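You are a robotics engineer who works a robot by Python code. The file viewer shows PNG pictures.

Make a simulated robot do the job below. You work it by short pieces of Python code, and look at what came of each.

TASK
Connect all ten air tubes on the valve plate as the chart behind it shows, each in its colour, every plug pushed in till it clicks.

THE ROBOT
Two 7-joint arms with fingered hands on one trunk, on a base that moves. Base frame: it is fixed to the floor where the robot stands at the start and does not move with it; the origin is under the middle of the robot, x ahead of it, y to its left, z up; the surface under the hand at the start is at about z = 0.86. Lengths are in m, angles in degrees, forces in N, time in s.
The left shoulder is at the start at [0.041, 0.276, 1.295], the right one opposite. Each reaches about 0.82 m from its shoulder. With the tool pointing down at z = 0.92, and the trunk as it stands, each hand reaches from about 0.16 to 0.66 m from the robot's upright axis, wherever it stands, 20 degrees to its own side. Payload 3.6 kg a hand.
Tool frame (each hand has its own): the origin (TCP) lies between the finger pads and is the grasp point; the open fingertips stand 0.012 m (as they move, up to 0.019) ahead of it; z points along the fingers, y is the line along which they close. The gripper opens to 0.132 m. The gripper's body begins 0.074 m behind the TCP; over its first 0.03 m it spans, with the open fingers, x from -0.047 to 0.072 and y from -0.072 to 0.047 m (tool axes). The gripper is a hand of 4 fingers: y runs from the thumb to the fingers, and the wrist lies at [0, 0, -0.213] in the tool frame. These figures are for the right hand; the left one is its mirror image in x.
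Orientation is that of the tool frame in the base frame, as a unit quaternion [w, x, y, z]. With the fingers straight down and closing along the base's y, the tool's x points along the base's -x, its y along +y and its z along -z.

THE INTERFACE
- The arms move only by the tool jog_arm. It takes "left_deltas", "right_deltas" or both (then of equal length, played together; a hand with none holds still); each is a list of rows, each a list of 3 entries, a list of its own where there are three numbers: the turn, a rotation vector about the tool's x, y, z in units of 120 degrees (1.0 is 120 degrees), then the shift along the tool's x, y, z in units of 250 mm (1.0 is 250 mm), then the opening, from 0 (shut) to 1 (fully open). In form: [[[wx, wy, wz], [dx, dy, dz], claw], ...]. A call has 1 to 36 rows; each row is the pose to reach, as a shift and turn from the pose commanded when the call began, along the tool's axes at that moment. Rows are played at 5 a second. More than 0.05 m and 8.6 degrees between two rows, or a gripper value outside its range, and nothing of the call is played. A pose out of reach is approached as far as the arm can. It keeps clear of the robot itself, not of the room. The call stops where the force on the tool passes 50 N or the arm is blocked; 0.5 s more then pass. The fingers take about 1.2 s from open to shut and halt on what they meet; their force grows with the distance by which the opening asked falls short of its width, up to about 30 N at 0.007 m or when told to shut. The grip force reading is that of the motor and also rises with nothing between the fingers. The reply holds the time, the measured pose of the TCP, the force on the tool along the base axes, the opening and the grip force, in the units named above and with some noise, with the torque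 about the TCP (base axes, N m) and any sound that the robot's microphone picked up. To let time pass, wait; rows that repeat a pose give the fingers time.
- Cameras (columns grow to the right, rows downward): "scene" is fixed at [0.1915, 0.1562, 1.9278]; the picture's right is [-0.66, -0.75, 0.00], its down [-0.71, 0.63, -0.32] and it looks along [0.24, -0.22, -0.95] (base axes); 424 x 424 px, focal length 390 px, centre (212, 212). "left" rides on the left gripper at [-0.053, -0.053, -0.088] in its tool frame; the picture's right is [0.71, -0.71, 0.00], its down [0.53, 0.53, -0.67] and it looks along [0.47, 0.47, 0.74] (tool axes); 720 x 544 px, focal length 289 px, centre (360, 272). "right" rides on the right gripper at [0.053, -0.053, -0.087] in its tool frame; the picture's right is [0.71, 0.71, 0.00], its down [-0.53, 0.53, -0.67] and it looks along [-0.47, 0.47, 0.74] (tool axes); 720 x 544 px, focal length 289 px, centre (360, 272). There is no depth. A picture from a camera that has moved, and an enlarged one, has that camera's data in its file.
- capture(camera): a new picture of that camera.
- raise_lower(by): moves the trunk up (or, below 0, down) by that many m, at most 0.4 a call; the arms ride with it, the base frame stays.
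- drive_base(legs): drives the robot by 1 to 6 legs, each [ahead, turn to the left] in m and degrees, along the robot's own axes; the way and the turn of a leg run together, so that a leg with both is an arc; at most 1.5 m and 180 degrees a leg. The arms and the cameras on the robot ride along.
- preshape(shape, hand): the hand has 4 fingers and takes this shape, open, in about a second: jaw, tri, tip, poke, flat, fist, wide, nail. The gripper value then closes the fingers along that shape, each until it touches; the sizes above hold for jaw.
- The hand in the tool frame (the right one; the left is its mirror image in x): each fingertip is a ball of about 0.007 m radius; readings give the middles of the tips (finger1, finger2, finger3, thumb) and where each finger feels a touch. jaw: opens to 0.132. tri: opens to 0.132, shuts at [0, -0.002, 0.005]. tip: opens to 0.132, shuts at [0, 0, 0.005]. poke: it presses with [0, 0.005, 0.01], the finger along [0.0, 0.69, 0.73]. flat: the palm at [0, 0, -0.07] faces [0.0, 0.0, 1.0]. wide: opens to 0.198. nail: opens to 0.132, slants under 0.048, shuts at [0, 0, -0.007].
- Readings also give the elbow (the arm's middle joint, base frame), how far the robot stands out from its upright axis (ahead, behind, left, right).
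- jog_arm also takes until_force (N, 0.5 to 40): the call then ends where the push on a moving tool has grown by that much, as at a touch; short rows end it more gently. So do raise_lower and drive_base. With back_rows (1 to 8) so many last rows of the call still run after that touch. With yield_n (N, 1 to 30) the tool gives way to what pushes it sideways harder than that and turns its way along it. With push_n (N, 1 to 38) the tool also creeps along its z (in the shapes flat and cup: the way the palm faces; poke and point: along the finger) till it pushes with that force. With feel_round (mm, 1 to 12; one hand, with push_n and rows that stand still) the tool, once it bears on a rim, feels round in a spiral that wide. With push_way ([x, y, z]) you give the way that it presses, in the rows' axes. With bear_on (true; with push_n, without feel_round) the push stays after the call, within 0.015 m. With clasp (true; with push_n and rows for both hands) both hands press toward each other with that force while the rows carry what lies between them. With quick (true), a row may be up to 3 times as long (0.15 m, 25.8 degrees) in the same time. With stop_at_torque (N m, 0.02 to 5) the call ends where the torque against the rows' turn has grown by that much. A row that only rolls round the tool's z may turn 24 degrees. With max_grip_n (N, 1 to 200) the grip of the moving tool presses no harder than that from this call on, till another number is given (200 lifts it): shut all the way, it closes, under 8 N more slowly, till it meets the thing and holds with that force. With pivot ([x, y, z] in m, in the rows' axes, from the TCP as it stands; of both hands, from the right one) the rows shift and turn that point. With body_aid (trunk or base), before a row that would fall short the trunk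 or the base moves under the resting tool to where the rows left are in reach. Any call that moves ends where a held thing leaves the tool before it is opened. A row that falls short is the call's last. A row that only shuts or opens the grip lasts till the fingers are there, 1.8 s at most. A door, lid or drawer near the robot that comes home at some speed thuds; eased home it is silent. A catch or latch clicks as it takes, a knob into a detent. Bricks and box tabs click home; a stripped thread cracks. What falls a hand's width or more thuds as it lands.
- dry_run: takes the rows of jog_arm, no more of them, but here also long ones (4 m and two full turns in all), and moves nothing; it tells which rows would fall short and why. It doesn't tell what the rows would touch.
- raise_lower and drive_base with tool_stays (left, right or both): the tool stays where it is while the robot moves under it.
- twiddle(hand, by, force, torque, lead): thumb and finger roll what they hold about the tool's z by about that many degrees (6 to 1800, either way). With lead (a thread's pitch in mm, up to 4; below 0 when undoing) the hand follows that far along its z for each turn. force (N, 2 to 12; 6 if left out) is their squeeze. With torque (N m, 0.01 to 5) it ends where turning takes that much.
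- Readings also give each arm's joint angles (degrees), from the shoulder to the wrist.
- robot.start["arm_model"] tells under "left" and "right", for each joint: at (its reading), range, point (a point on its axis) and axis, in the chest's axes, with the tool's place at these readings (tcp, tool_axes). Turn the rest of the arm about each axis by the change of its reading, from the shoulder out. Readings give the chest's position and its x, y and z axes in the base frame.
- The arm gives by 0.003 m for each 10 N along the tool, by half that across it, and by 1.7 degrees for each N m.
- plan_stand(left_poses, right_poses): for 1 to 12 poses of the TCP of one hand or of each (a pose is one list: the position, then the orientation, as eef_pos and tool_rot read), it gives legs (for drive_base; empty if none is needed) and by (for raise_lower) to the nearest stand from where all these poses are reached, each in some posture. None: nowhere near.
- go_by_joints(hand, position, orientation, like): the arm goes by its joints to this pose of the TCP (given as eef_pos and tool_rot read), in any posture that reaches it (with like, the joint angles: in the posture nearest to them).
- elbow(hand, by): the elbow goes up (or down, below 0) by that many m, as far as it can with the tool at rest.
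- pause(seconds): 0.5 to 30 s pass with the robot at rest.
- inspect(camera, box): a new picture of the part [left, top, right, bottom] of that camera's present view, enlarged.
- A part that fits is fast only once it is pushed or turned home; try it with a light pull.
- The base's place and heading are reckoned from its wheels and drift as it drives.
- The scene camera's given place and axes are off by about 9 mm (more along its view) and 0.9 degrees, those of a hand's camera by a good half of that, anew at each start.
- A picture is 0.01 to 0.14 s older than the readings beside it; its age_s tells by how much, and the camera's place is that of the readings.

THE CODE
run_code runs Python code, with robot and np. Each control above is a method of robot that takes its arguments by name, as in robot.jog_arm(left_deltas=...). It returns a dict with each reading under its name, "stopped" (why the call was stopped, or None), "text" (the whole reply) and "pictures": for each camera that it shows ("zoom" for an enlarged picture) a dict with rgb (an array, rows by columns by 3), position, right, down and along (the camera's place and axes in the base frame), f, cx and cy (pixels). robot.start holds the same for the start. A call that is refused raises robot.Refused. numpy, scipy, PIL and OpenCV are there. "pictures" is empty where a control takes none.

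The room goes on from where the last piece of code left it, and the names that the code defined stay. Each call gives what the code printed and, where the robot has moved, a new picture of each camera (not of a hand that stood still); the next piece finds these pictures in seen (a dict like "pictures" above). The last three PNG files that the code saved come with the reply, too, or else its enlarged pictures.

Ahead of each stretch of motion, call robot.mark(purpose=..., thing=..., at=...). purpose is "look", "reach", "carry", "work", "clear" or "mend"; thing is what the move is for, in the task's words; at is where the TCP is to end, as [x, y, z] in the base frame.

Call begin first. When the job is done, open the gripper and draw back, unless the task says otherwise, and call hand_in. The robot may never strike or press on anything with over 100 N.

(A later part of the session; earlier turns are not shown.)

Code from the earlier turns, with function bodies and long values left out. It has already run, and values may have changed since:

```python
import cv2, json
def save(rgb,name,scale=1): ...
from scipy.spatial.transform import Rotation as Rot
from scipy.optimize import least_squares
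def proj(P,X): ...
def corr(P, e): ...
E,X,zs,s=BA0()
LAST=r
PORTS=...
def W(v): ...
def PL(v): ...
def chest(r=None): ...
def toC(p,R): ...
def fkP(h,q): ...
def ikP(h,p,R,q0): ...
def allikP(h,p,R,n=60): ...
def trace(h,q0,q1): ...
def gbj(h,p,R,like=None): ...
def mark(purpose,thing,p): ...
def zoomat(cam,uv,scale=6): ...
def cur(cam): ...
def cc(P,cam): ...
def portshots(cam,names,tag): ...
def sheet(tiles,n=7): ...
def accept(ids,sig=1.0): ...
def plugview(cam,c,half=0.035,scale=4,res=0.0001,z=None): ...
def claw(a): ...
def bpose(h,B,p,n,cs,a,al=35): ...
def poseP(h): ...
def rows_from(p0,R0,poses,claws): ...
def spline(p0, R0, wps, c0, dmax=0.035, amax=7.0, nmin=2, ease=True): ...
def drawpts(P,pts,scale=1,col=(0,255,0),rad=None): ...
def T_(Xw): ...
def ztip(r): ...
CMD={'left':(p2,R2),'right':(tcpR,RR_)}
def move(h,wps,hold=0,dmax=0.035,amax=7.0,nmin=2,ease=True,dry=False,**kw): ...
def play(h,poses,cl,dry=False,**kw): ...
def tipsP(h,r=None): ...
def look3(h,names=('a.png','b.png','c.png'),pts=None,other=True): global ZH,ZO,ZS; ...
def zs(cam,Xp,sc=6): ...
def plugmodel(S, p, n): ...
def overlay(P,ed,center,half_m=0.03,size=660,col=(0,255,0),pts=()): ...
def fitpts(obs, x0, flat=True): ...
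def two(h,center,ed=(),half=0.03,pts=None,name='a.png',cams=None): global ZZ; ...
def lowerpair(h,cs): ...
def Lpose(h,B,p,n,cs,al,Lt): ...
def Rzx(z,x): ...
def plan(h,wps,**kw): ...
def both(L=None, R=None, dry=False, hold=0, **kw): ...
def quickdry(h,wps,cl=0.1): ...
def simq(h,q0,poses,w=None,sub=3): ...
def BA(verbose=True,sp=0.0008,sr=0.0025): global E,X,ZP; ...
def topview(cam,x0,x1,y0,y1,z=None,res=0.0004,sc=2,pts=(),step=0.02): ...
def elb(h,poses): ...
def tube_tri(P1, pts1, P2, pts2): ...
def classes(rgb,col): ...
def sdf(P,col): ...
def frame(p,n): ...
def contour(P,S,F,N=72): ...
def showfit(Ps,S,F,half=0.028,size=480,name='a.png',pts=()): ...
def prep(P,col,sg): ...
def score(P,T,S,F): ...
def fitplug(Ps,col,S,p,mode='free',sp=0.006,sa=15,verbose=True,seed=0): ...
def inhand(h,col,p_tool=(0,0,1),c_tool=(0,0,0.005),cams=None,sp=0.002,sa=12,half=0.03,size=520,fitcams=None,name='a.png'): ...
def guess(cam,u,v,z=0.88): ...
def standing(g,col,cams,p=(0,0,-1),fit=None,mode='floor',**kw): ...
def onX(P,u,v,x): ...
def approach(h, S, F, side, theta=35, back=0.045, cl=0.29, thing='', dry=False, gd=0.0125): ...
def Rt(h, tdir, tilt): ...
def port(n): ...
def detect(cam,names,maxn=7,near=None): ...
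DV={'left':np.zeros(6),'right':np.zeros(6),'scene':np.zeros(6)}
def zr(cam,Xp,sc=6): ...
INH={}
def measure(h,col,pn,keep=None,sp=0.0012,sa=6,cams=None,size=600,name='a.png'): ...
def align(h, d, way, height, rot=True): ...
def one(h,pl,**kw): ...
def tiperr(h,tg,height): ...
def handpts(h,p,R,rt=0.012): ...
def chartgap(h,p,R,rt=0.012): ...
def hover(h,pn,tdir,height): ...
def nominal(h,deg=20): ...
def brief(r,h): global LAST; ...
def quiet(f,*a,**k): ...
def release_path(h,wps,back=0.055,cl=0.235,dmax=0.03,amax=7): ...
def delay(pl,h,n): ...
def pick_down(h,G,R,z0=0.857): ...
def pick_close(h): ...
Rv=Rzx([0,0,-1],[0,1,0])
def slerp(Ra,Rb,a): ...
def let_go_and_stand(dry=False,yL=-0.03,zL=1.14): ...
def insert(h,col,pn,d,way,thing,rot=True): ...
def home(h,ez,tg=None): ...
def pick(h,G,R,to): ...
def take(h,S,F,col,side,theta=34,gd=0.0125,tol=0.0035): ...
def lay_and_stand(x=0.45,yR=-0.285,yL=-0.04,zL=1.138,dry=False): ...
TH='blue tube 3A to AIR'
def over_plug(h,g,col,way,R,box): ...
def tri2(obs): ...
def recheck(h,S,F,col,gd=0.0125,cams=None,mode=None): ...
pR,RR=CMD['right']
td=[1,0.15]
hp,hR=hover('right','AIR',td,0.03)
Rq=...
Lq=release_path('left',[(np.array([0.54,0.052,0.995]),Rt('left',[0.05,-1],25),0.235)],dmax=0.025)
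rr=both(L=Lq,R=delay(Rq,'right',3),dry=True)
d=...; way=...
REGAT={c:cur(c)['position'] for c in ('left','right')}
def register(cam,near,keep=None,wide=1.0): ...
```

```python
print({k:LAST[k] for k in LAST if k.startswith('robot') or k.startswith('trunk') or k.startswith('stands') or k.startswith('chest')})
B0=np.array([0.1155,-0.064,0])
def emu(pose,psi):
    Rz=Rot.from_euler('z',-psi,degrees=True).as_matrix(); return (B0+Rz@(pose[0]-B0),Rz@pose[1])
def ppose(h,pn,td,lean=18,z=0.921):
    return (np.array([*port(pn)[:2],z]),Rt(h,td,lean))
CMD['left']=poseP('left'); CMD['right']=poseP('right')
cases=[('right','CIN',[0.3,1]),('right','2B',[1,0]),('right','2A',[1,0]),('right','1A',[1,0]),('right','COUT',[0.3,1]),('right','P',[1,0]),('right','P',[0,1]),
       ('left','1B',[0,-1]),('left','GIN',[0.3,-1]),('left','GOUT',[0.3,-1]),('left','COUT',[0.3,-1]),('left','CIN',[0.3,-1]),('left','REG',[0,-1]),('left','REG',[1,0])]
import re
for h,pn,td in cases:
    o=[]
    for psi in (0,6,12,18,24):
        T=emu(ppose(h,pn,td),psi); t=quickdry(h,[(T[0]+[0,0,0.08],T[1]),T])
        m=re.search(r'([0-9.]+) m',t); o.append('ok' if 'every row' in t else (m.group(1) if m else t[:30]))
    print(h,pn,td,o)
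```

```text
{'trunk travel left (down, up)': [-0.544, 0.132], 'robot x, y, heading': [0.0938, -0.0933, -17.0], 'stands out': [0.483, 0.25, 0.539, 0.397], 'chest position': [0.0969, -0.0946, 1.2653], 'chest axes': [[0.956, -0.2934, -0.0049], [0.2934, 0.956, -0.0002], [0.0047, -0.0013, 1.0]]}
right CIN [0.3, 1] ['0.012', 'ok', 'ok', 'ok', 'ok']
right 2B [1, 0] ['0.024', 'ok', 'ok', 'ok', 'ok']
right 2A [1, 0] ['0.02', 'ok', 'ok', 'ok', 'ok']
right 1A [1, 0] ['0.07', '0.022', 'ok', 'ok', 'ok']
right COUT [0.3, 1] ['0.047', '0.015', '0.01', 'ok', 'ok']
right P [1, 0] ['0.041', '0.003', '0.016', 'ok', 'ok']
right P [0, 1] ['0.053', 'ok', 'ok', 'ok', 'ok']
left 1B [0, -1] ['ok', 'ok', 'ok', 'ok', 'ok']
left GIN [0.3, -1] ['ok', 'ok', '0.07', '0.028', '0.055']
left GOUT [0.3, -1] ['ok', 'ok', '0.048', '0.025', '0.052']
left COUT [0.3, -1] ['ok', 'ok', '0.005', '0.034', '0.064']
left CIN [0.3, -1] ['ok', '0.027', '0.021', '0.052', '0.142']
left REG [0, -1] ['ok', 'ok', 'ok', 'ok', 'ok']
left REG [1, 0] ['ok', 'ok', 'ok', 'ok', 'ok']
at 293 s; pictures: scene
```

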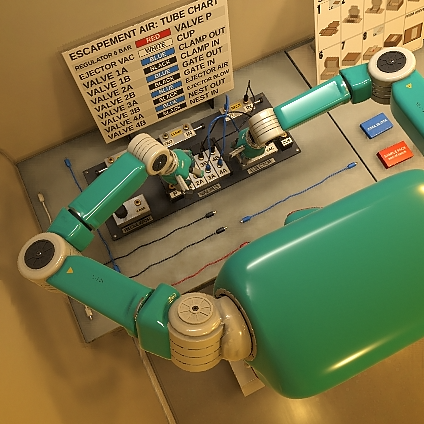

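```python
def chk(h,T,psi,dz=0):
    T=emu(T,psi); T=(T[0]-[0,0,dz],T[1]); t=quickdry(h,[(T[0]+[0,0,0.10],T[1]),(T[0]+[0,0,0.05],T[1]),T])
    m=re.search(r'([0-9.]+) m',t); return 'ok' if 'every row' in t else (m.group(1) if m else t[:30])
for h,pn,td,ln in [('right','CIN',[0.3,1],14),('right','2B',[1,0],20),('right','2A',[1,0],20),('right','1A',[1,0],20),('right','P',[0,1],15),('right','P',[1,0],20),('left','GIN',[0.3,-1],14),('left','GOUT',[0.3,-1],14),('left','COUT',[0.3,-1],14)]:
    print(h,pn,td,[[chk(h,ppose(h,pn,td,ln,0.915),psi,dz) for psi in (5,7,9,11)] for dz in (0,-0.06)])
for nm,p in (('k1',(0.4516,0.036)),('k3',(0.396,0.031)),('red',(0.326,-0.008))):
    print(nm,[[chk('right',(np.array([*p,0.858]),Rzx([0,0,-1],[0.1,1,0])),psi,dz) for psi in (0,5,7,9,11)] for dz in (0,-0.06)])
```

```text
right CIN [0.3, 1] [['0.008', '0.016', 'ok', 'ok'], ['ok', 'ok', 'ok', 'ok']]
right 2B [1, 0] [['ok', 'ok', 'ok', 'ok'], ['ok', 'ok', 'ok', 'ok']]
right 2A [1, 0] [['ok', 'ok', 'ok', 'ok'], ['ok', 'ok', 'ok', 'ok']]
right 1A [1, 0] [['0.037', '0.007', 'ok', 'ok'], ['0.036', '0.02', 'ok', 'ok']]
right P [0, 1] [['ok', 'ok', 'ok', 'ok'], ['ok', 'ok', 'ok', 'ok']]
right P [1, 0] [['0.005', '0.019', '0.003', '0.041'], ['0.071', '0.058', '0.041', '0.021']]
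left GIN [0.3, -1] [['ok', 'ok', '0.011', '0.012'], ['ok', 'ok', 'ok', 'ok']]
left GOUT [0.3, -1] [['ok', 'ok', 'ok', '0.046'], ['ok', 'ok', 'ok', 'ok']]
left COUT [0.3, -1] [['ok', '0.006', '0.008', '0.004'], ['ok', 'ok', 'ok', '0.012']]
k1 [['ok', 'ok', 'ok', 'ok', 'ok'], ['ok', 'ok', 'ok', 'ok', 'ok']]
k3 [['ok', 'ok', 'ok', 'ok', 'ok'], ['ok', 'ok', 'ok', 'ok', 'ok']]
red [['ok', 'ok', 'ok', 'ok', 'ok'], ['ok', 'ok', 'ok', 'ok', 'ok']]
at 293 s; pictures: scene
```

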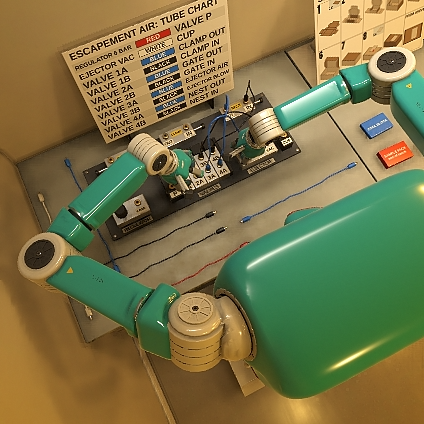

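```python
for h,T in (('right',(np.array([0.445,-0.16,1.203]),Rv)),('left',(np.array([0.45,-0.04,1.14]),Rt('left',[0,-1],0))),('left',(np.array([0.45,-0.06,0.886]),Rt('left',[0,-1],30))),('right',(np.array([0.45,-0.285,0.87]),Rv)),('right',(np.array([0.45,-0.19,0.885]),Rt('right',[0,1],20))),('right',(np.array([0.45,-0.27,0.99]),Rt('right',[0,1],22)))):
    T2=emu(T,9); print(h,T[0],quickdry(h,[(T2[0]+[0,0,0.05],T2[1])])[:100])
TH='black tube 1B to CLAMP IN'
RvR=Rzx([0,0,-1],[0.12,1,0]); Rl=poseP('right')[1]
Rq=release_path('right',[(np.array([0.465,-0.085,1.01]),emu((np.zeros(3),RvR),9)[1],0.5)],dmax=0.025)
CMD['left']=poseP('left')
Lq=plan('left',[(np.array([0.62,0.06,1.11]),Rt('left',[0.05,-1],8),0.235)],dmax=0.018)
elb('left',Lq[0]); elb('right',Rq[0]); rr=both(L=Lq,R=Rq,dry=True)
```

```text
right [ 0.445 -0.16   1.203] every row is in reach
left [ 0.45 -0.04  1.14] every row is in reach
left [ 0.45  -0.06   0.886] every row is in reach
right [ 0.45  -0.285  0.87 ] every row is in reach
right [ 0.45  -0.19   0.885] every row is in reach
right [ 0.45 -0.27  0.99] every row is in reach
left elbow min [0.406 0.327 1.207] max [0.456 0.395 1.288] q end [ 80.  44. -63.  89.  92. -89.  19.] q6 range -89.0 -67.0 q2min 44.0
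right elbow min [ 0.451 -0.419  1.222] max [ 0.463 -0.37   1.274] q end [ 85.  25. -83. 105.  85. -81. 111.] q6 range -81.0 -68.0 q2min 25.0
12 rows; every row is in reach
left fingertips at the last pose, as now bent (base frame): [[0.596, -0.12, 1.107], [0.627, -0.126, 1.107], [0.634, -0.096, 1.102], [0.603, -0.09, 1.101]]
right fingertips at the last pose, as now bent (base frame): [[0.429, -0.199, 1.0], [0.432, -0.213, 1.0], [0.418, -0.217, 1.0], [0.415, -0.203, 1.0]]
at 293 s; pictures: scene
```

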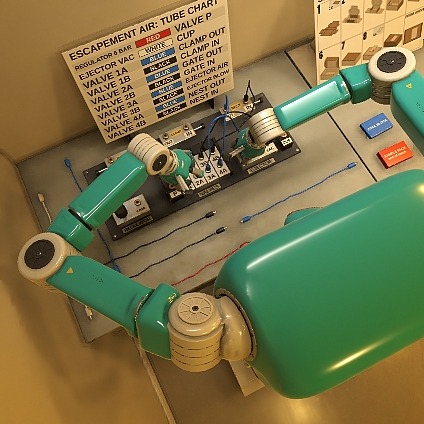

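```python
mark('reach',TH,[0.4516,0.036,0.86]); r=both(L=Lq,R=Rq)
if not r['stopped']:
    r=robot.drive_base(legs=[[0,9]]); brief(r,'both'); print(r['robot x, y, heading'])
    if not r['stopped']:
        r=robot.raise_lower(by=-0.05); brief(r,'both'); print(r['chest position'],r['chest axes'])
    CH=chest(); CMD['left']=poseP('left'); CMD['right']=poseP('right')
```

```text
t 295.8 
  left [0.621 0.062 1.11 ] F [ 0.3 -0.3  0.1] w 0.0299 grip 0.0 q [81, 45, -63, 89, 93, -90, 20] elb [0.45 0.33 1.29]
  right [ 0.463 -0.085  1.003] F [ 0.8  1.1 -0.4] w 0.0659 grip 0.1 q [85, 25, -82, 106, 85, -81, 112] elb [ 0.46 -0.37  1.27]
  left err mm [-0.3  0.9  0.2] deg [-0.19 -0.16  0.1 ]
  right err mm [-2.2 -0.7 -6.7] deg [-0.07  0.43 -0.07]
t 297.0 
  left [0.594 0.13  1.111] F [-0.4  0.7  0. ] w 0.0299 grip 0.0 q [81, 45, -63, 89, 93, -90, 20] elb [0.39 0.37 1.29]
  right [ 0.464 -0.04   1.003] F [ 0.6 -0.2  0.4] w 0.0659 grip 0.1 q [85, 25, -82, 106, 85, -81, 112] elb [ 0.51 -0.32  1.27]
[0.0938, -0.1044, -7.9]
t 298.2 
  left [0.594 0.132 1.062] F [-0.2 -0.8  0.5] w 0.0299 grip 0.1 q [73, 40, -49, 89, 84, -100, 20] elb [0.39 0.36 1.19]
  right [ 0.463 -0.038  0.955] F [ 0.2  0.5 -0.3] w 0.0659 grip 0.0 q [74, 22, -70, 106, 76, -95, 110] elb [ 0.5  -0.32  1.15]
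[0.0976, -0.1041, 1.2171] [[0.9906, -0.1361, -0.0118], [0.1361, 0.9907, 0.0], [0.0116, -0.0016, 0.9999]]
at 298 s; pictures: scene, right, left
```

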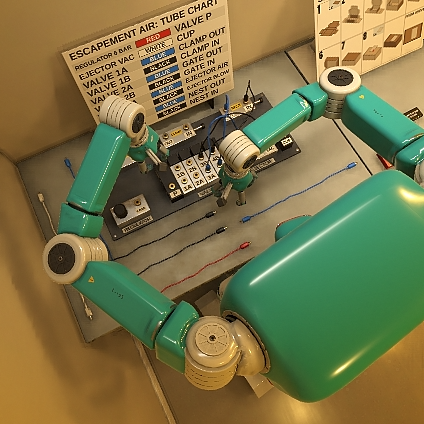

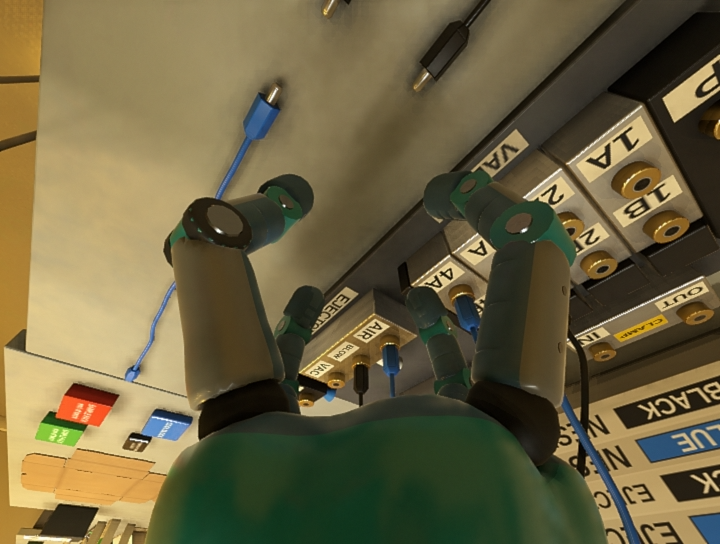

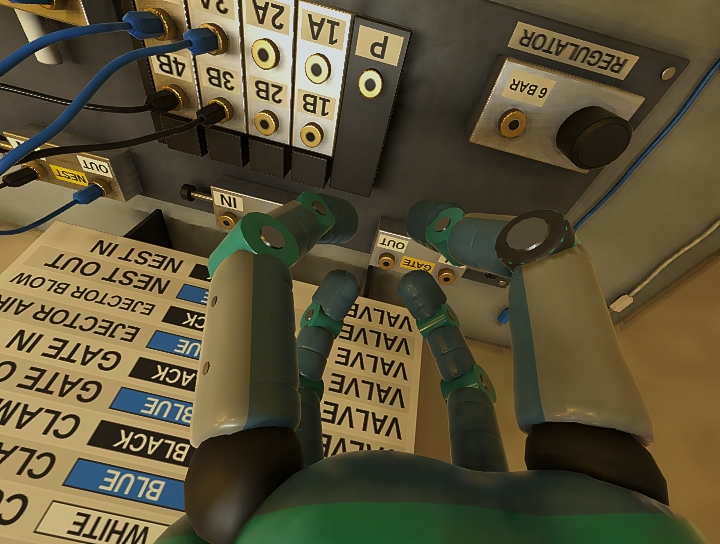

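```python
OFF=np.zeros(3)
def reanchor(cams=('left','right'),apply=True):
    global OFF
    ob=[(c,)+o for c in cams for o in detect(c,[n for n in PORTS if n not in DONE],maxn=12)]
    c0=np.mean([X[n] for n in PORTS],0)
    def mv(y,P): return c0+Rot.from_euler('z',y[2]*0.003).as_matrix()@(P-c0)+[y[0]*0.003,y[1]*0.003,0]
    sd=np.array([0.001]*3+[0.002]*3)
    def f(y):
        o=[y[:3]*0.3,y[3:]]
        for c,n,Z,uv,sc in ob:
            k=3+6*cams.index(c); o.append((proj(corr(Z,E[c]+y[k:k+6]*sd),mv(y,X[n]))-uv)/sc/0.00015)
        return np.concatenate(o)
    s=least_squares(f,np.zeros(3+6*len(cams)),loss='soft_l1'); y=s.x
    print([(o[0][0],o[1]) for o in ob]); print('shift mm',PL([y[0]*3,y[1]*3,0]).round(1),'turn deg',np.degrees(y[2]*0.003).round(2),'cams',y[3:].round(1),'res',np.abs(s.fun[3+6*len(cams):]*0.15).max().round(2))
    if apply and len(ob)>=4:
        for n in list(X): X[n]=mv(y,X[n])
        OFF=OFF+PL([y[0]*0.003,y[1]*0.003,0]); REGAT.clear()
DONE=['4B','NIN','3B','BLOW','4A','NOUT','3A','AIR']
print(list(X))
reanchor(apply=False)
im=cur('left')['rgb'].copy(); P=cc(cur('left'),'left')
for n in PORTS:
    if (X[n]-P['position'])@P['along']>0.03: cv2.drawMarker(im,tuple(proj(P,X[n]).astype(int)),(255,0,0),cv2.MARKER_CROSS,8)
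save(im,'a.png',1.5)
```

```text
['1A', '1B', '2A', '2B', '3A', '3B', '4A', '4B', 'AIR', 'BLOW', 'CIN', 'COUT', 'CUP', 'GIN', 'GOUT', 'NIN', 'NOUT', 'P', 'REG', 'VAC', 'b1L', 'b2L', 'b3L', 'b3R', 'b4F', 'k1R', 'k2L', 'k3L', 'k3R', 'k4L', 'k4R', 'redL', 'redR', 'scrFL', 'scrFR', 'scrNL', 'scrNR', 'wF']
[('l', '2A'), ('l', '1B'), ('l', '2B'), ('l', 'P'), ('l', 'REG'), ('l', 'GIN'), ('l', 'GOUT'), ('l', 'CIN'), ('r', '1A'), ('r', '1B'), ('r', '2B'), ('r', 'VAC'), ('r', 'CUP'), ('r', 'COUT'), ('r', 'CIN')]
shift mm [0.9 0.3 0. ] turn deg -0.01 cams [ 0.5 -0.2  0.2  0.1  0.5  1.  -0.2  1.7 -0.4 -0.3 -0.2 -0.4] res 0.23
at 298 s; pictures: a.png
```

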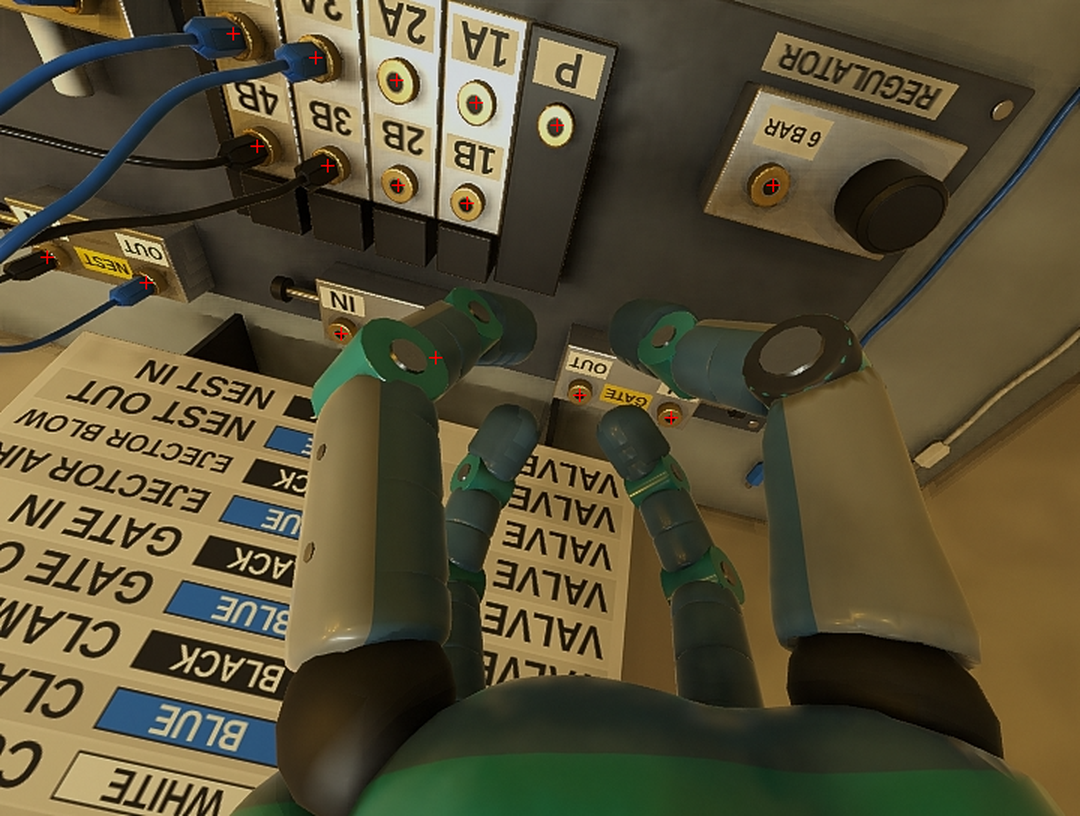

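```python
reanchor()
B0=PL([*LAST['robot x, y, heading'][:2],0]); print(B0)
RvR=Rzx([0,0,-1],[0.12,1,0])
CMD['right']=poseP('right')
pl=plan('right',[(np.array([0.452,0.036,0.935]),RvR,1),(np.array([0.452,0.036,0.86]),RvR,1)],dmax=0.02); o=elb('right',pl[0]); print(o[-1][1])
pl=plan('right',[(np.array([0.445,-0.16,1.2]),RvR,1),(np.array([0.45,-0.285,0.87]),RvR,1),(np.array([0.52,-0.1,1.05]),Rt('right',[0.5,1],25),1),(np.array([0.719,-0.019,0.93]),Rt('right',[0.3,1],17),1)],dmax=0.02); o=elb('right',pl[0]); print(o[-1][1])
save(topview('right',0.36,0.52,-0.06,0.16),'a.png')
```

```text
[('l', '2A'), ('l', '1B'), ('l', '2B'), ('l', 'REG'), ('l', 'GIN'), ('l', 'GOUT'), ('l', 'CIN'), ('r', '1A'), ('r', '1B'), ('r', '2B'), ('r', 'VAC'), ('r', 'CUP'), ('r', 'COUT'), ('r', 'CIN')]
shift mm [0.8 0.3 0. ] turn deg -0.0 cams [ 0.6 -0.1  0.2  0.3  0.4  1.  -0.3  1.7 -0.4 -0.3 -0.2 -0.4] res 0.27
[ 0.1184 -0.0753  0.    ]
right elbow min [ 0.47  -0.316  1.108] max [ 0.499 -0.251  1.15 ] q end [ 70.   6. -79.  84.  67. -85. 106.] q6 range -94.0 -85.0 q2min 6.0
[ 0.4697 -0.2507  1.1084]
right elbow min [ 0.383 -0.57   1.106] max [ 0.511 -0.279  1.285] q end [ 75.  13. -58.  44.  75. -73.  20.] q6 range -114.0 -73.0 q2min 13.0
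[ 0.4934 -0.2793  1.1521]
at 298 s; pictures: a.png
```

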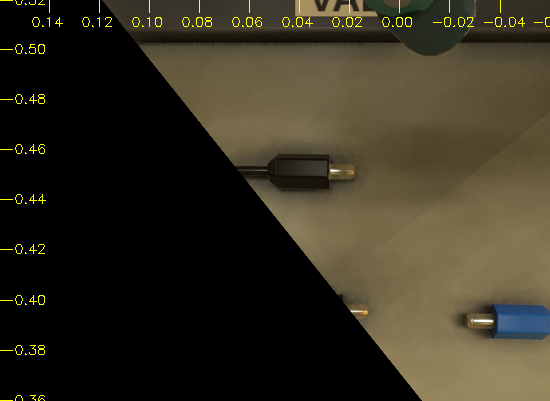

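```python
save(topview('scene',0.28,0.56,-0.10,0.50,res=0.0006,sc=4,step=0.02),'a.png')
```

```text
at 298 s; pictures: a.png
```

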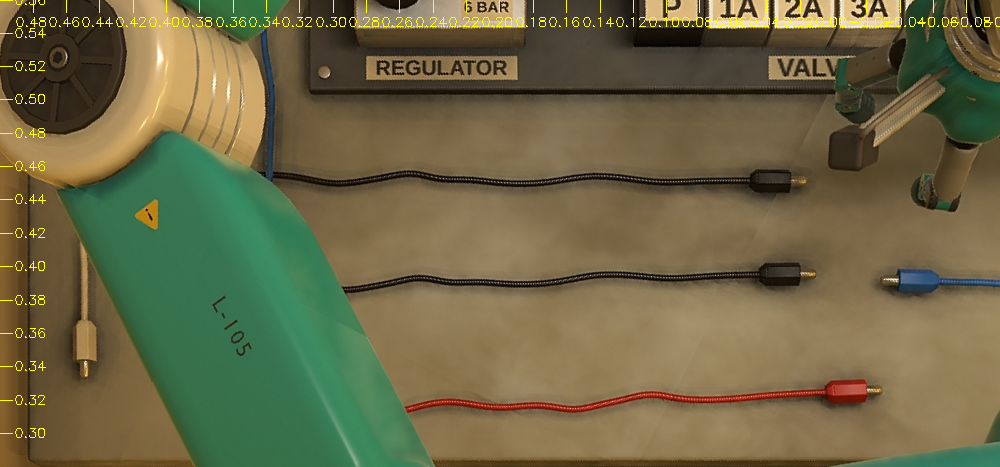

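```python
RvR=Rzx([0,0,-1],[-0.115,1,0]); CMD['right']=poseP('right')
Rq=plan('right',[(np.array([0.452,0.037,0.935]),RvR,1.0)],dmax=0.016,amax=5)
rr=both(R=Rq,dry=True)
if 'every row' in rr['text']:
    r=both(R=Rq)
    G=over_plug('right',(0.4516,0.037),'black',[0,-1,0],RvR,(0.38,0.52,-0.08,0.16))
```

```text
7 rows; every row is in reach
right fingertips at the last pose, as now bent (base frame): [[0.452, -0.047, 0.93], [0.484, -0.093, 0.93], [0.439, -0.125, 0.93], [0.407, -0.081, 0.93]]
t 300.2 
  right [0.451 0.035 0.934] F [-0.4 -0.7 -0.8] w 0.132 grip 0.2 q [77, 8, -73, 90, 74, -92, 96] elb [ 0.49 -0.25  1.15]
  right err mm [-0.6 -0.9 -0.1] deg [-0.27 -0.15 -0.29]
t 301.1 
  right [0.451 0.035 0.934] F [0.6 0.4 0.1] w 0.132 grip 0.0 q [77, 8, -73, 90, 74, -92, 96] elb [ 0.49 -0.25  1.15]
score 94 shoulder [0.4505 0.0288 0.866 ] way [-0.0124 -0.9999  0.    ] tip [0.4503 0.0188 0.866 ]
[0.4506 0.0403 0.866 ]
at 301 s; pictures: scene, right, a.png, b.png
```

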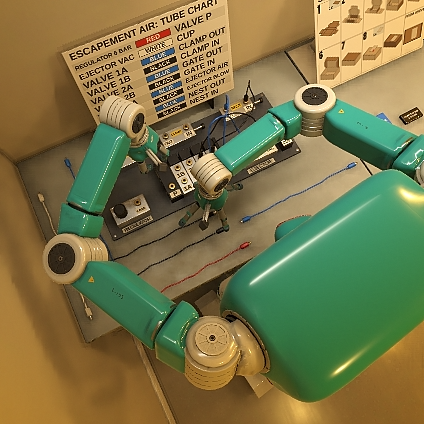

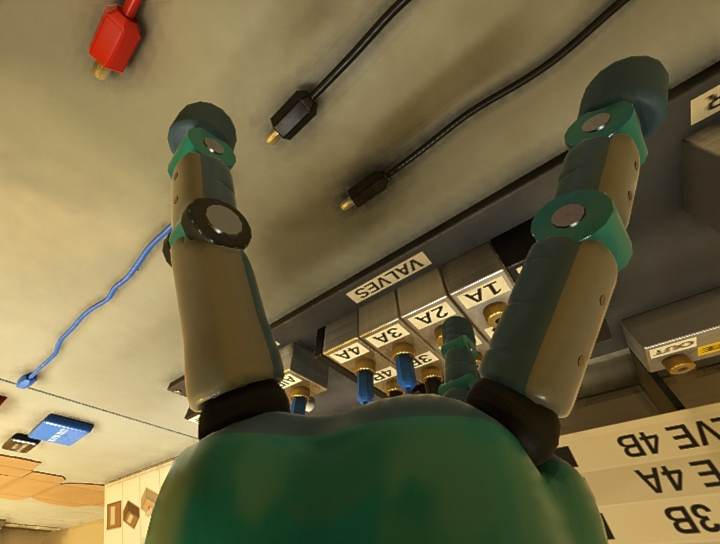

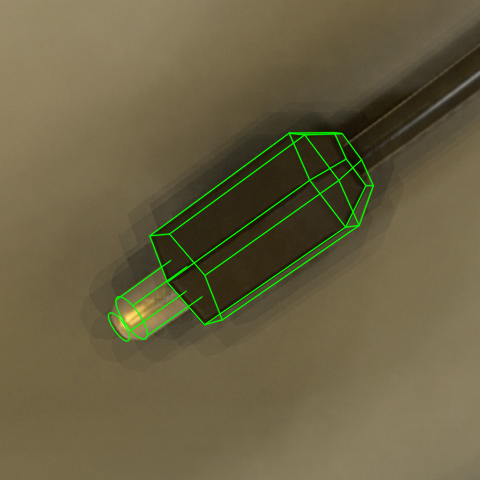

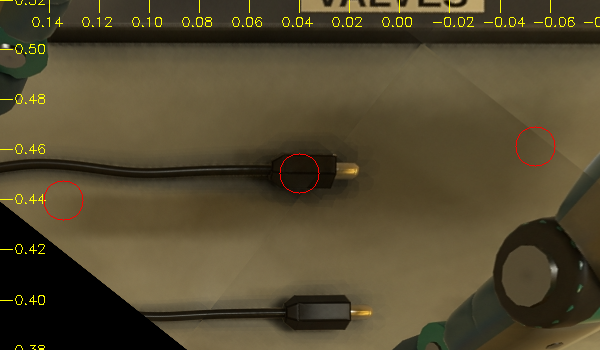

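```python
ok=pick('right',G,RvR,[0.445,-0.16,1.204]); print(ok)
```

```text
t 305.0 STOP: stopped in row 13 (right hand): the force on the tool changed by as much as was asked; the commanded pose now 
  right [0.451 0.041 0.86 ] F [-1.  -0.5  3.1] w 0.0221 grip 0.1 q [71, 5, -79, 83, 68, -85, 92] elb [ 0.47 -0.25  1.11]
  err mm [2.4 1.8 2. ] deg [-0.07  0.29  0.38]
[[ 0.4416  0.1358  0.8671]
 [ 0.4702  0.0442  0.8659]
 [ 0.464  -0.0526  0.8669]
 [ 0.4362  0.0399  0.8667]]
t 306.1 
  right [0.451 0.041 0.86 ] F [-0.2  0.6  2.1] w 0.0122 grip 5.1 q [70, 5, -79, 83, 68, -85, 92] elb [ 0.47 -0.25  1.11]
  err mm [-0.3  0.1 -0.3] deg [ 0.14 -0.02 -0.04]
t 307.3 
  right [0.453 0.04  0.889] F [-0.4 -0.6 -0.9] w 0.0121 grip 4.8 q [73, 6, -76, 86, 70, -88, 93] elb [ 0.48 -0.25  1.12]
  err mm [ 0.3 -1.6 -2.1] deg [-0.09  0.06 -0.09]
True
at 307 s; pictures: scene, right
```

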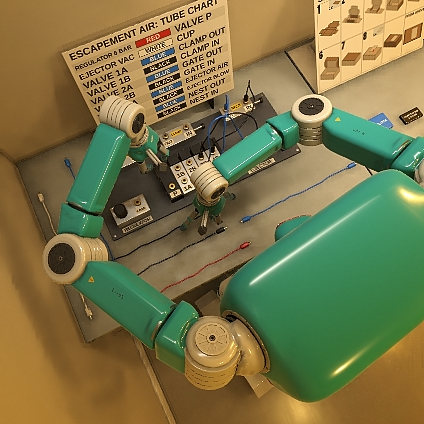

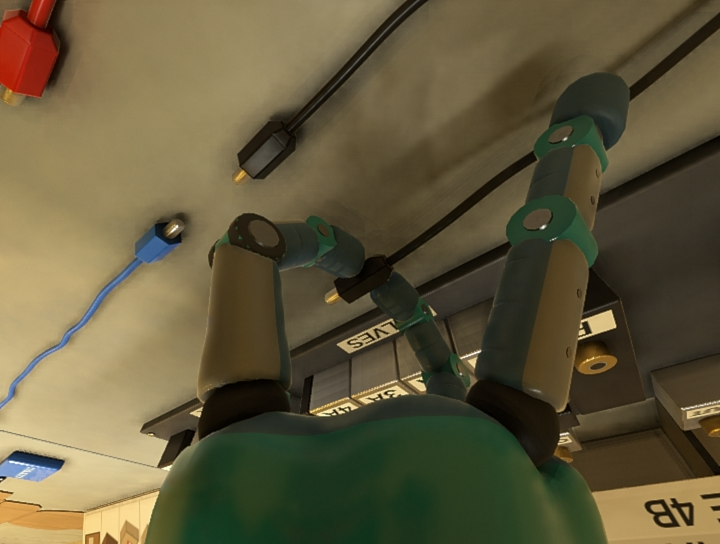

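```python
CMD['right']=poseP('right'); CMD['left']=poseP('left')
Rv2=Rzx([0,0,-1],[-0.08,1,0])
Rq=plan('right',[(np.array([0.45,-0.02,0.99]),Rv2,0),(np.array([0.447,-0.11,1.11]),Rv2,0),(np.array([0.447,-0.165,1.199]),Rv2,0)],dmax=0.02,amax=5)
RLw=Rt('left',[0,-1],22)
Lq=plan('left',[(np.array([0.52,0.075,1.03]),RLw,0.29),(np.array([0.45,0.015,0.99]),RLw,0.29)],dmax=0.022,amax=5)
print(len(Rq[0]),len(Lq[0])); elb('left',Lq[0]); elb('right',Rq[0])
Lq=delay(Lq,'left',max(0,len(Rq[0])-len(Lq[0])))
rr=both(L=Lq,R=Rq,dry=True)
```

```text
21 11
left elbow min [0.363 0.357 1.099] max [0.39  0.38  1.184] q end [ 57.  35. -52. 120.  76. -88.  33.] q6 range -99.0 -88.0 q2min 35.0
right elbow min [ 0.477 -0.418  1.126] max [ 0.51  -0.252  1.282] q end [  88.   44.  -41.  120.  112. -115.  103.] q6 range -115.0 -89.0 q2min 7.0
21 rows; every row is in reach
left fingertips at the last pose, as now bent (base frame): [[0.417, -0.117, 0.991], [0.448, -0.125, 0.991], [0.456, -0.097, 0.979], [0.426, -0.089, 0.978]]
right fingertips at the last pose, as now bent (base frame): [[0.4, -0.194, 1.202], [0.395, -0.282, 1.208], [0.368, -0.358, 1.198], [0.372, -0.277, 1.208]]
at 307 s; pictures: scene
```

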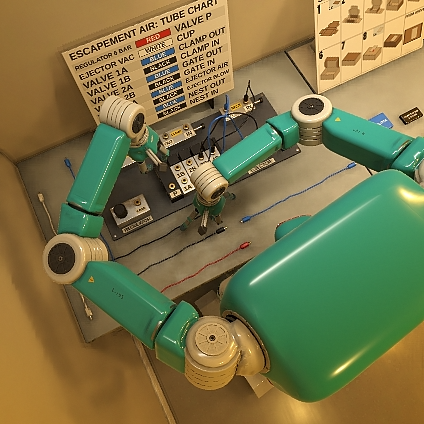

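```python
r=both(L=Lq,R=Rq,hold=2)
```

```text
t 312.0 
  left [0.45  0.018 0.989] F [ 0.1  0.2 -0.3] w 0.0375 grip 0.2 q [56, 35, -51, 121, 77, -88, 34] elb [0.36 0.36 1.09]
  right [ 0.444 -0.167  1.2  ] F [ 0.1  0.7 -0.2] w 0.0125 grip 5.0 q [99, 53, -55, 120, 118, -102, 98] elb [ 0.48 -0.45  1.34]
  left err mm [-0.6  2.1 -1.9] deg [0.16 0.12 0.13]
  right err mm [-1.1 -1.   0.2] deg [ 0.07 -0.19 -0.09]
at 312 s; pictures: scene, right, left
```

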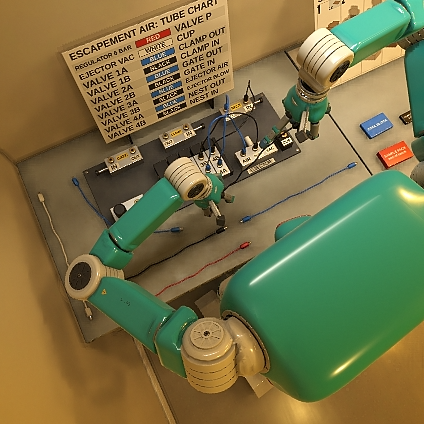

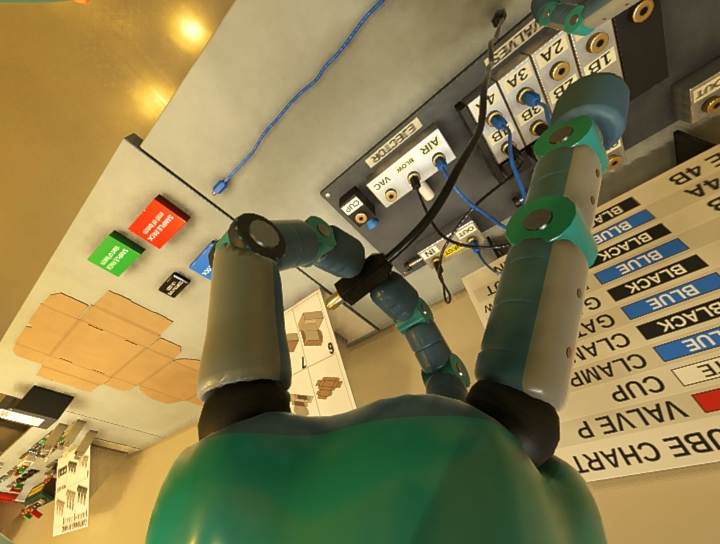

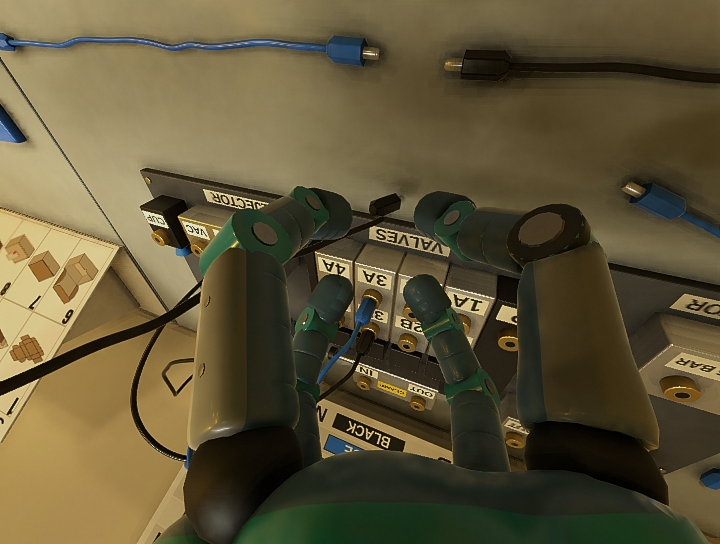

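```python
g=guess('left',385,206); print(g, guess('right',499,18))
S,F=standing(g,'black',('left','right'),(0,0.3,-1))
approach('left',S,F,[0,-1,0],theta=34,thing=TH,dry=True,gd=0.0115)
```

```text
[ 0.4854 -0.0141  0.88  ] [ 0.4832 -0.0021  0.88  ]
score 91 shoulder [ 0.5068 -0.      0.8657] way [ 0.1225  0.9208 -0.3703] tip [0.508  0.0092 0.862 ]
left elbow min [0.371 0.129 1.102] max [0.422 0.348 1.142] q end [  75.   -1.  -89.   77.   55. -109.   48.] q6 range -113.0 -90.0 q2min -4.0
tool z [ 0.2633  0.5453 -0.7958]
17 rows; left hand would fall short: row 7, 8, 9, 10, 11, 12, 13, 14 (row 7: the arm would meet the other arm; short by 0.007 m and 4.0 degrees; another posture of the arm reaches the last pose; with body_aid the robot looks for a place from which the rows are in reach)
left fingertips at the last pose, as now bent (base frame): [[0.466, -0.158, 0.856], [0.499, -0.167, 0.868], [0.501, -0.136, 0.887], [0.468, -0.127, 0.874]]
at 315 s; pictures: scene, a.png
```

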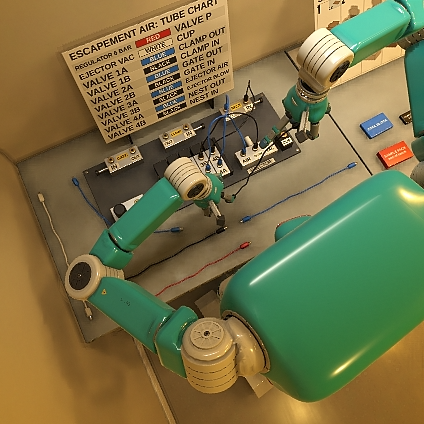

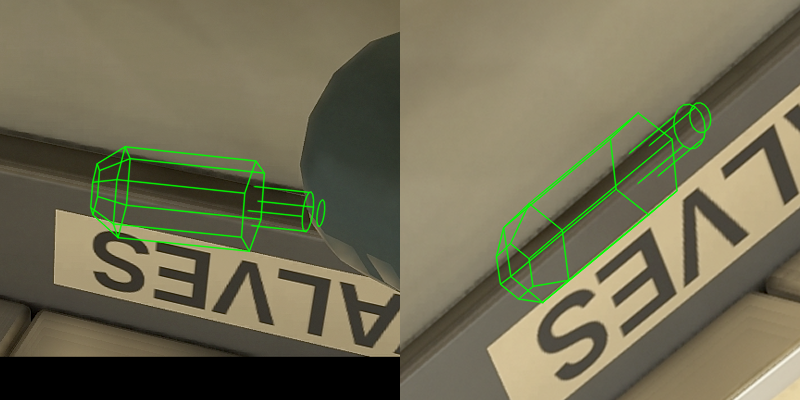

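```python
save(np.hstack([cur('left')['rgb'],cur('right')['rgb']]),'a.png')
```

```text
at 315 s; pictures: a.png
```

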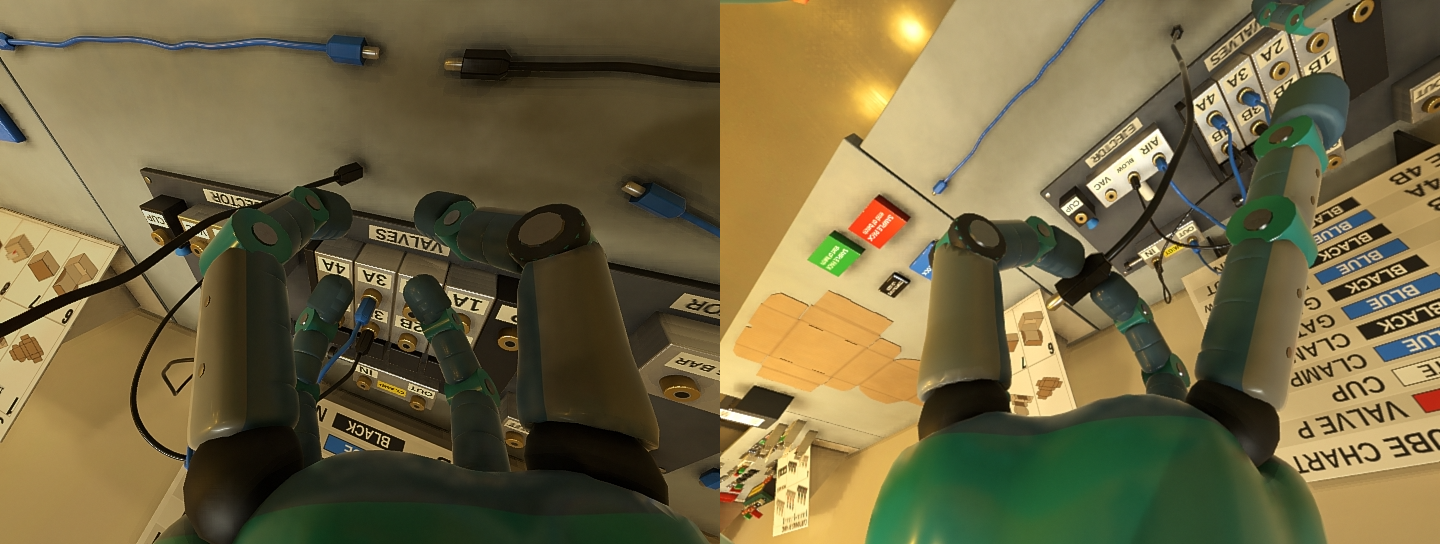

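```python
g=tri2([('left',349,173),('right',456,33)]); print(g)
S,F=standing(g,'black',('left','right'),(0,0.2,-1),mode='free',sp=0.004)
S,F=standing(S-0.012*F[:,0],'black',('left','right'),F[:,0],mode='free',sp=0.003,sa=8)
```

```text
[ 0.4644 -0.0436  0.8799]
score 163 shoulder [ 0.4657 -0.0409  0.8726] way [ 0.1635  0.1888 -0.9683] tip [ 0.4674 -0.039   0.8629]
score 164 shoulder [ 0.4658 -0.0408  0.8724] way [ 0.162   0.1916 -0.968 ] tip [ 0.4674 -0.0389  0.8627]
at 315 s; pictures: a.png
```

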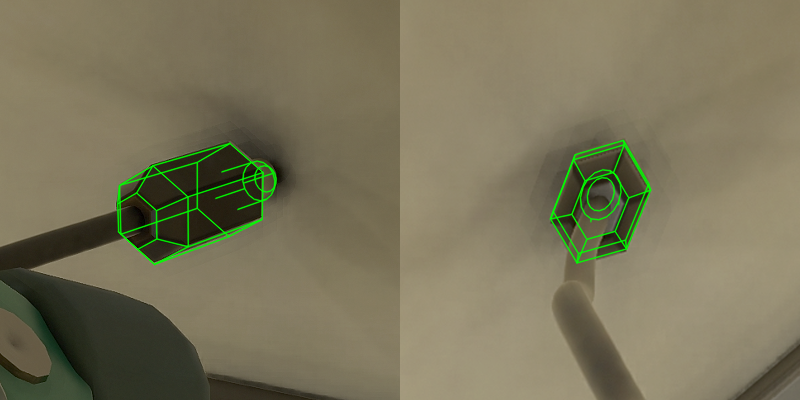

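```python
ok=take('left',S,F,'black',[-0.1,-1,0],theta=32,gd=0.0108); print(ok, LAST['left_touch'])
```

```text
left elbow min [0.36  0.31  1.053] max [0.367 0.355 1.097] q end [ 52.  25. -65. 110.  56. -78.  26.] q6 range -88.0 -78.0 q2min 25.0
tool z [ 0.1017 -0.355  -0.9293]
11 rows; every row is in reach
left fingertips at the last pose, as now bent (base frame): [[0.411, -0.176, 0.888], [0.444, -0.189, 0.893], [0.459, -0.158, 0.881], [0.425, -0.145, 0.874]]
t 317.3 
  left [ 0.465 -0.044  0.889] F [ 0.6  0.4 -0.2] w 0.0375 grip 0.1 q [53, 24, -65, 110, 57, -78, 26] elb [0.36 0.31 1.05]
  left err mm [-1.  -3.8 -0.4] deg [-0.05  0.13 -0.41]
[[-0.026, -0.0001, 0.0053], [-0.0002, 0.0254, 0.0051], [0.0264, -0.0007, 0.0045], [-0.0004, -0.0258, 0.0061]]
score 109 shoulder [ 0.4646 -0.0418  0.8702] way [ 0.1753  0.2119 -0.9614] tip [ 0.4664 -0.0397  0.8606]
grasp point in tool [ 1.5 -2.6  5.7] angle 33.4
t 319.1 
  left [ 0.465 -0.043  0.889] F [-0.8  0.2  0.2] w 0.0085 grip 13.1 q [53, 24, -65, 110, 57, -78, 26] elb [0.36 0.31 1.05]
  left err mm [-0.9 -3.3 -0.4] deg [-0.02  0.11 -0.38]
[[-0.0104, 0.0011, 0.0048], [-0.0005, 0.0121, 0.0053], [0.0113, -0.0003, 0.0048], [0.0005, -0.0095, 0.0049]]
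True [[-0.0057, 0.0012, 0.0035], [-0.0011, 0.0081, 0.004], [0.0081, -0.0015, 0.0061], [0.0009, -0.0056, 0.0061]]
at 319 s; pictures: scene, left, a.png
```

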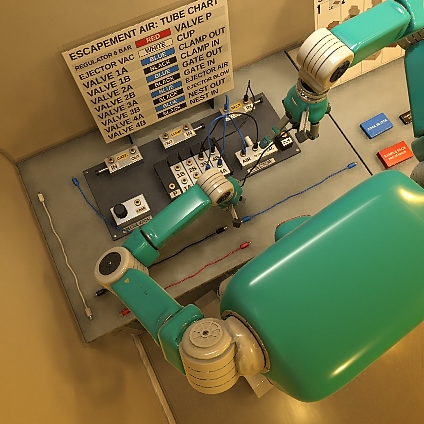

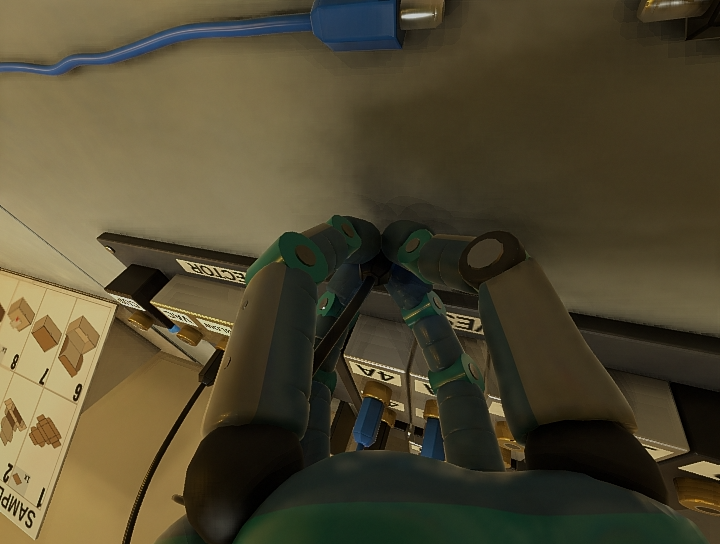

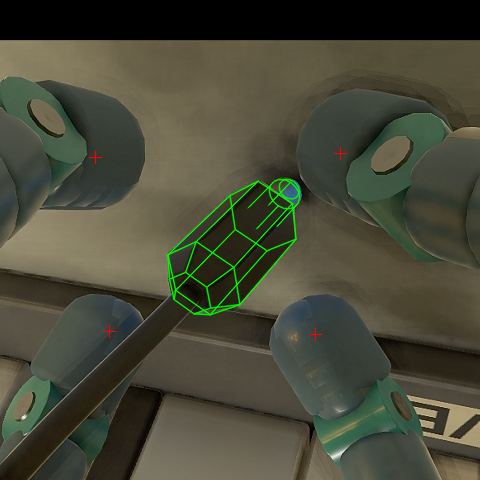

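```python
lay_and_stand(x=0.45,yR=-0.28,yL=-0.03,zL=1.142)
```

```text
left elbow min [0.362 0.307 1.055] max [0.376 0.317 1.084] q end [ 57.  27. -55. 115.  71. -87.  36.] q6 range -87.0 -78.0 q2min 24.0
15 rows; every row is in reach
left fingertips at the last pose, as now bent (base frame): [[0.417, -0.154, 0.971], [0.432, -0.159, 0.97], [0.435, -0.145, 0.964], [0.421, -0.141, 0.964]]
right fingertips at the last pose, as now bent (base frame): [[0.375, -0.305, 0.873], [0.369, -0.392, 0.879], [0.343, -0.468, 0.869], [0.346, -0.388, 0.878]]
t 323.4 
  left [ 0.45  -0.028  0.971] F [ 0.5  0.5 -1. ] w 0.0085 grip 13.2 q [57, 27, -55, 116, 71, -88, 36] elb [0.38 0.32 1.08]
  right [ 0.451 -0.281  0.871] F [0.3 0.2 0.3] w 0.0109 grip 4.9 q [53, 64, -76, 132, 64, -78, 84] elb [ 0.41 -0.56  1.16]
  left err mm [0.  0.5 0.3] deg [-0.22 -0.24  0.26]
  right err mm [ 0.1 -1.5  0.7] deg [-0.03  0.1  -0.01]
t 327.5 
  left [ 0.45  -0.029  1.143] F [ 0.2 -0.3  0.1] w 0.0092 grip 13.6 q [100, 28, -62, 104, 104, -99, 46] elb [0.43 0.26 1.31]
  right [ 0.449 -0.257  0.99 ] F [-0.6  0.2  0.3] w 0.1319 grip 0.1 q [57, 84, -63, 141, 89, -59, 32] elb [ 0.36 -0.61  1.24]
  left err mm [-1.5  1.2 -0.2] deg [-0.    0.09 -0.05]
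  right err mm [ 0.1  1.9 -0.6] deg [ 0.11 -0.17 -0.12]
t 328.6 
  right [ 0.449 -0.257  0.99 ] F [ 1.3  0.6 -0.5] w 0.1319 grip 0.0 q [57, 84, -63, 141, 88, -59, 32] elb [ 0.36 -0.61  1.24]
at 329 s; pictures: scene, right, left
```

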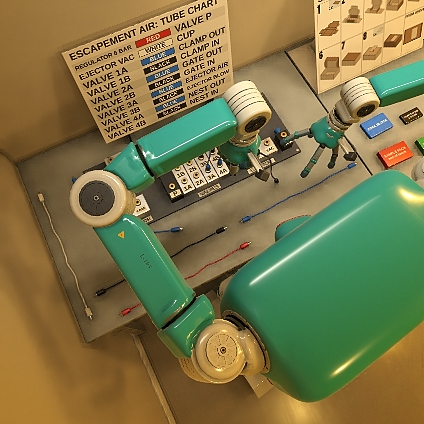

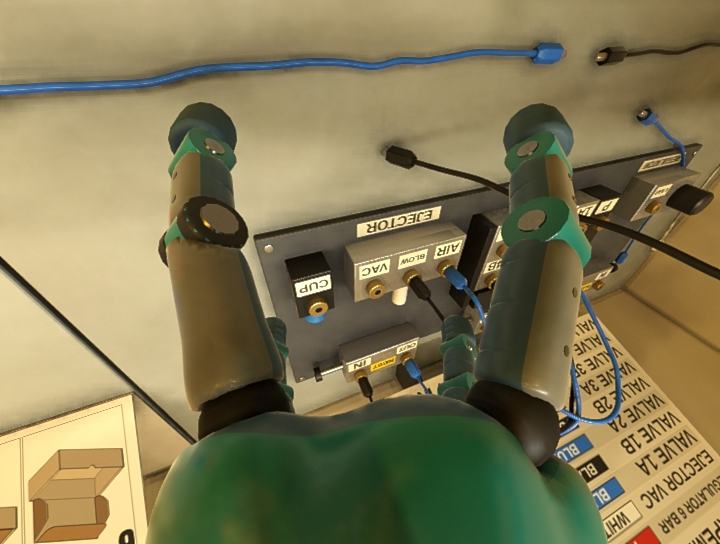

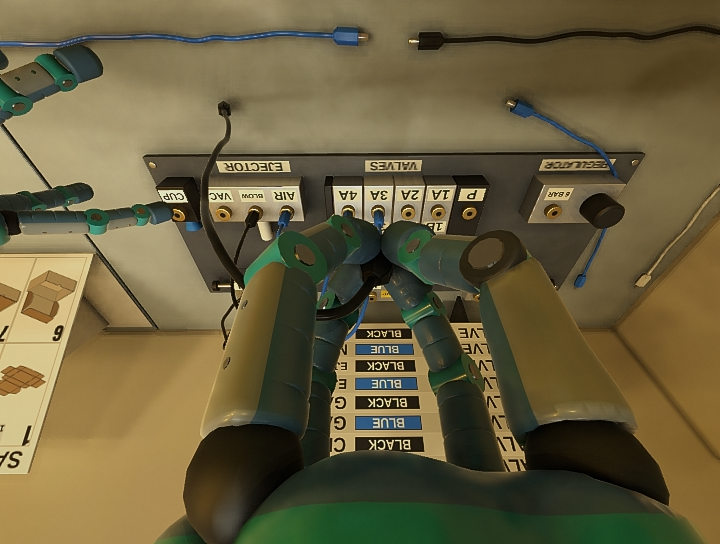

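```python
g=guess('right',400,157); g2=guess('left',224,109); print(g,g2)
S,F=standing(g,'black',('right','left'),(0,-0.45,-1))
if np.linalg.norm(S-0.012*F[:,0]-g)<0.006 and F[2,0]<-0.8:
    import shutil; shutil.copy('a.png','b.png')
    ok=take('right',S,F,'black',[0,1,0],theta=35,gd=0.0108); print(ok, LAST['right_touch'])
```

```text
[ 0.4511 -0.1831  0.88  ] [ 0.4502 -0.1829  0.88  ]
score 180 shoulder [ 0.4518 -0.1863  0.8701] way [ 0.043  -0.3494 -0.936 ] tip [ 0.4522 -0.1898  0.8608]
right elbow min [ 0.371 -0.606  1.137] max [ 0.438 -0.523  1.233] q end [ 55.  56. -76. 131.  60. -69.  50.] q6 range -71.0 -60.0 q2min 56.0
tool z [ 0.0445  0.2512 -0.9669]
12 rows; every row is in reach
right fingertips at the last pose, as now bent (base frame): [[0.347, -0.235, 0.892], [0.447, -0.262, 0.896], [0.421, -0.359, 0.871], [0.322, -0.331, 0.866]]
t 331.7 
  right [ 0.451 -0.184  0.887] F [ 0.3  0.9 -0.7] w 0.0383 grip 0.0 q [56, 56, -76, 132, 61, -69, 50] elb [ 0.44 -0.52  1.14]
  right err mm [-0.1 -0.3  1.6] deg [0.06 0.22 0.3 ]
[[0.0247, 0.0008, 0.0049], [-0.0001, 0.0247, 0.0039], [-0.0265, -0.0001, 0.0042], [-0.0005, -0.0258, 0.0049]]
score 107 shoulder [ 0.4516 -0.1856  0.8702] way [ 0.1011 -0.3097 -0.9455] tip [ 0.4526 -0.1887  0.8607]
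grasp point in tool [ 0.7 -0.3  6.5] angle 32.9
t 334.0 
  right [ 0.451 -0.184  0.887] F [ 0.9 -0.1  0.1] w 0.0171 grip 12.8 q [56, 56, -76, 132, 61, -69, 50] elb [ 0.44 -0.52  1.14]
  right err mm [-0.1 -0.5  1.6] deg [0.06 0.22 0.29]
[[0.0109, 0.0006, 0.0028], [0.0007, 0.0116, 0.0035], [-0.0099, 0.0011, 0.0022], [-0.0002, -0.0121, 0.0025]]
True [[0.0075, 0.0014, 0.0025], [0.0009, 0.0078, 0.002], [-0.0056, -0.0014, 0.0042], [-0.0012, -0.0065, 0.0046]]
at 334 s; pictures: scene, right, b.png, a.png
```

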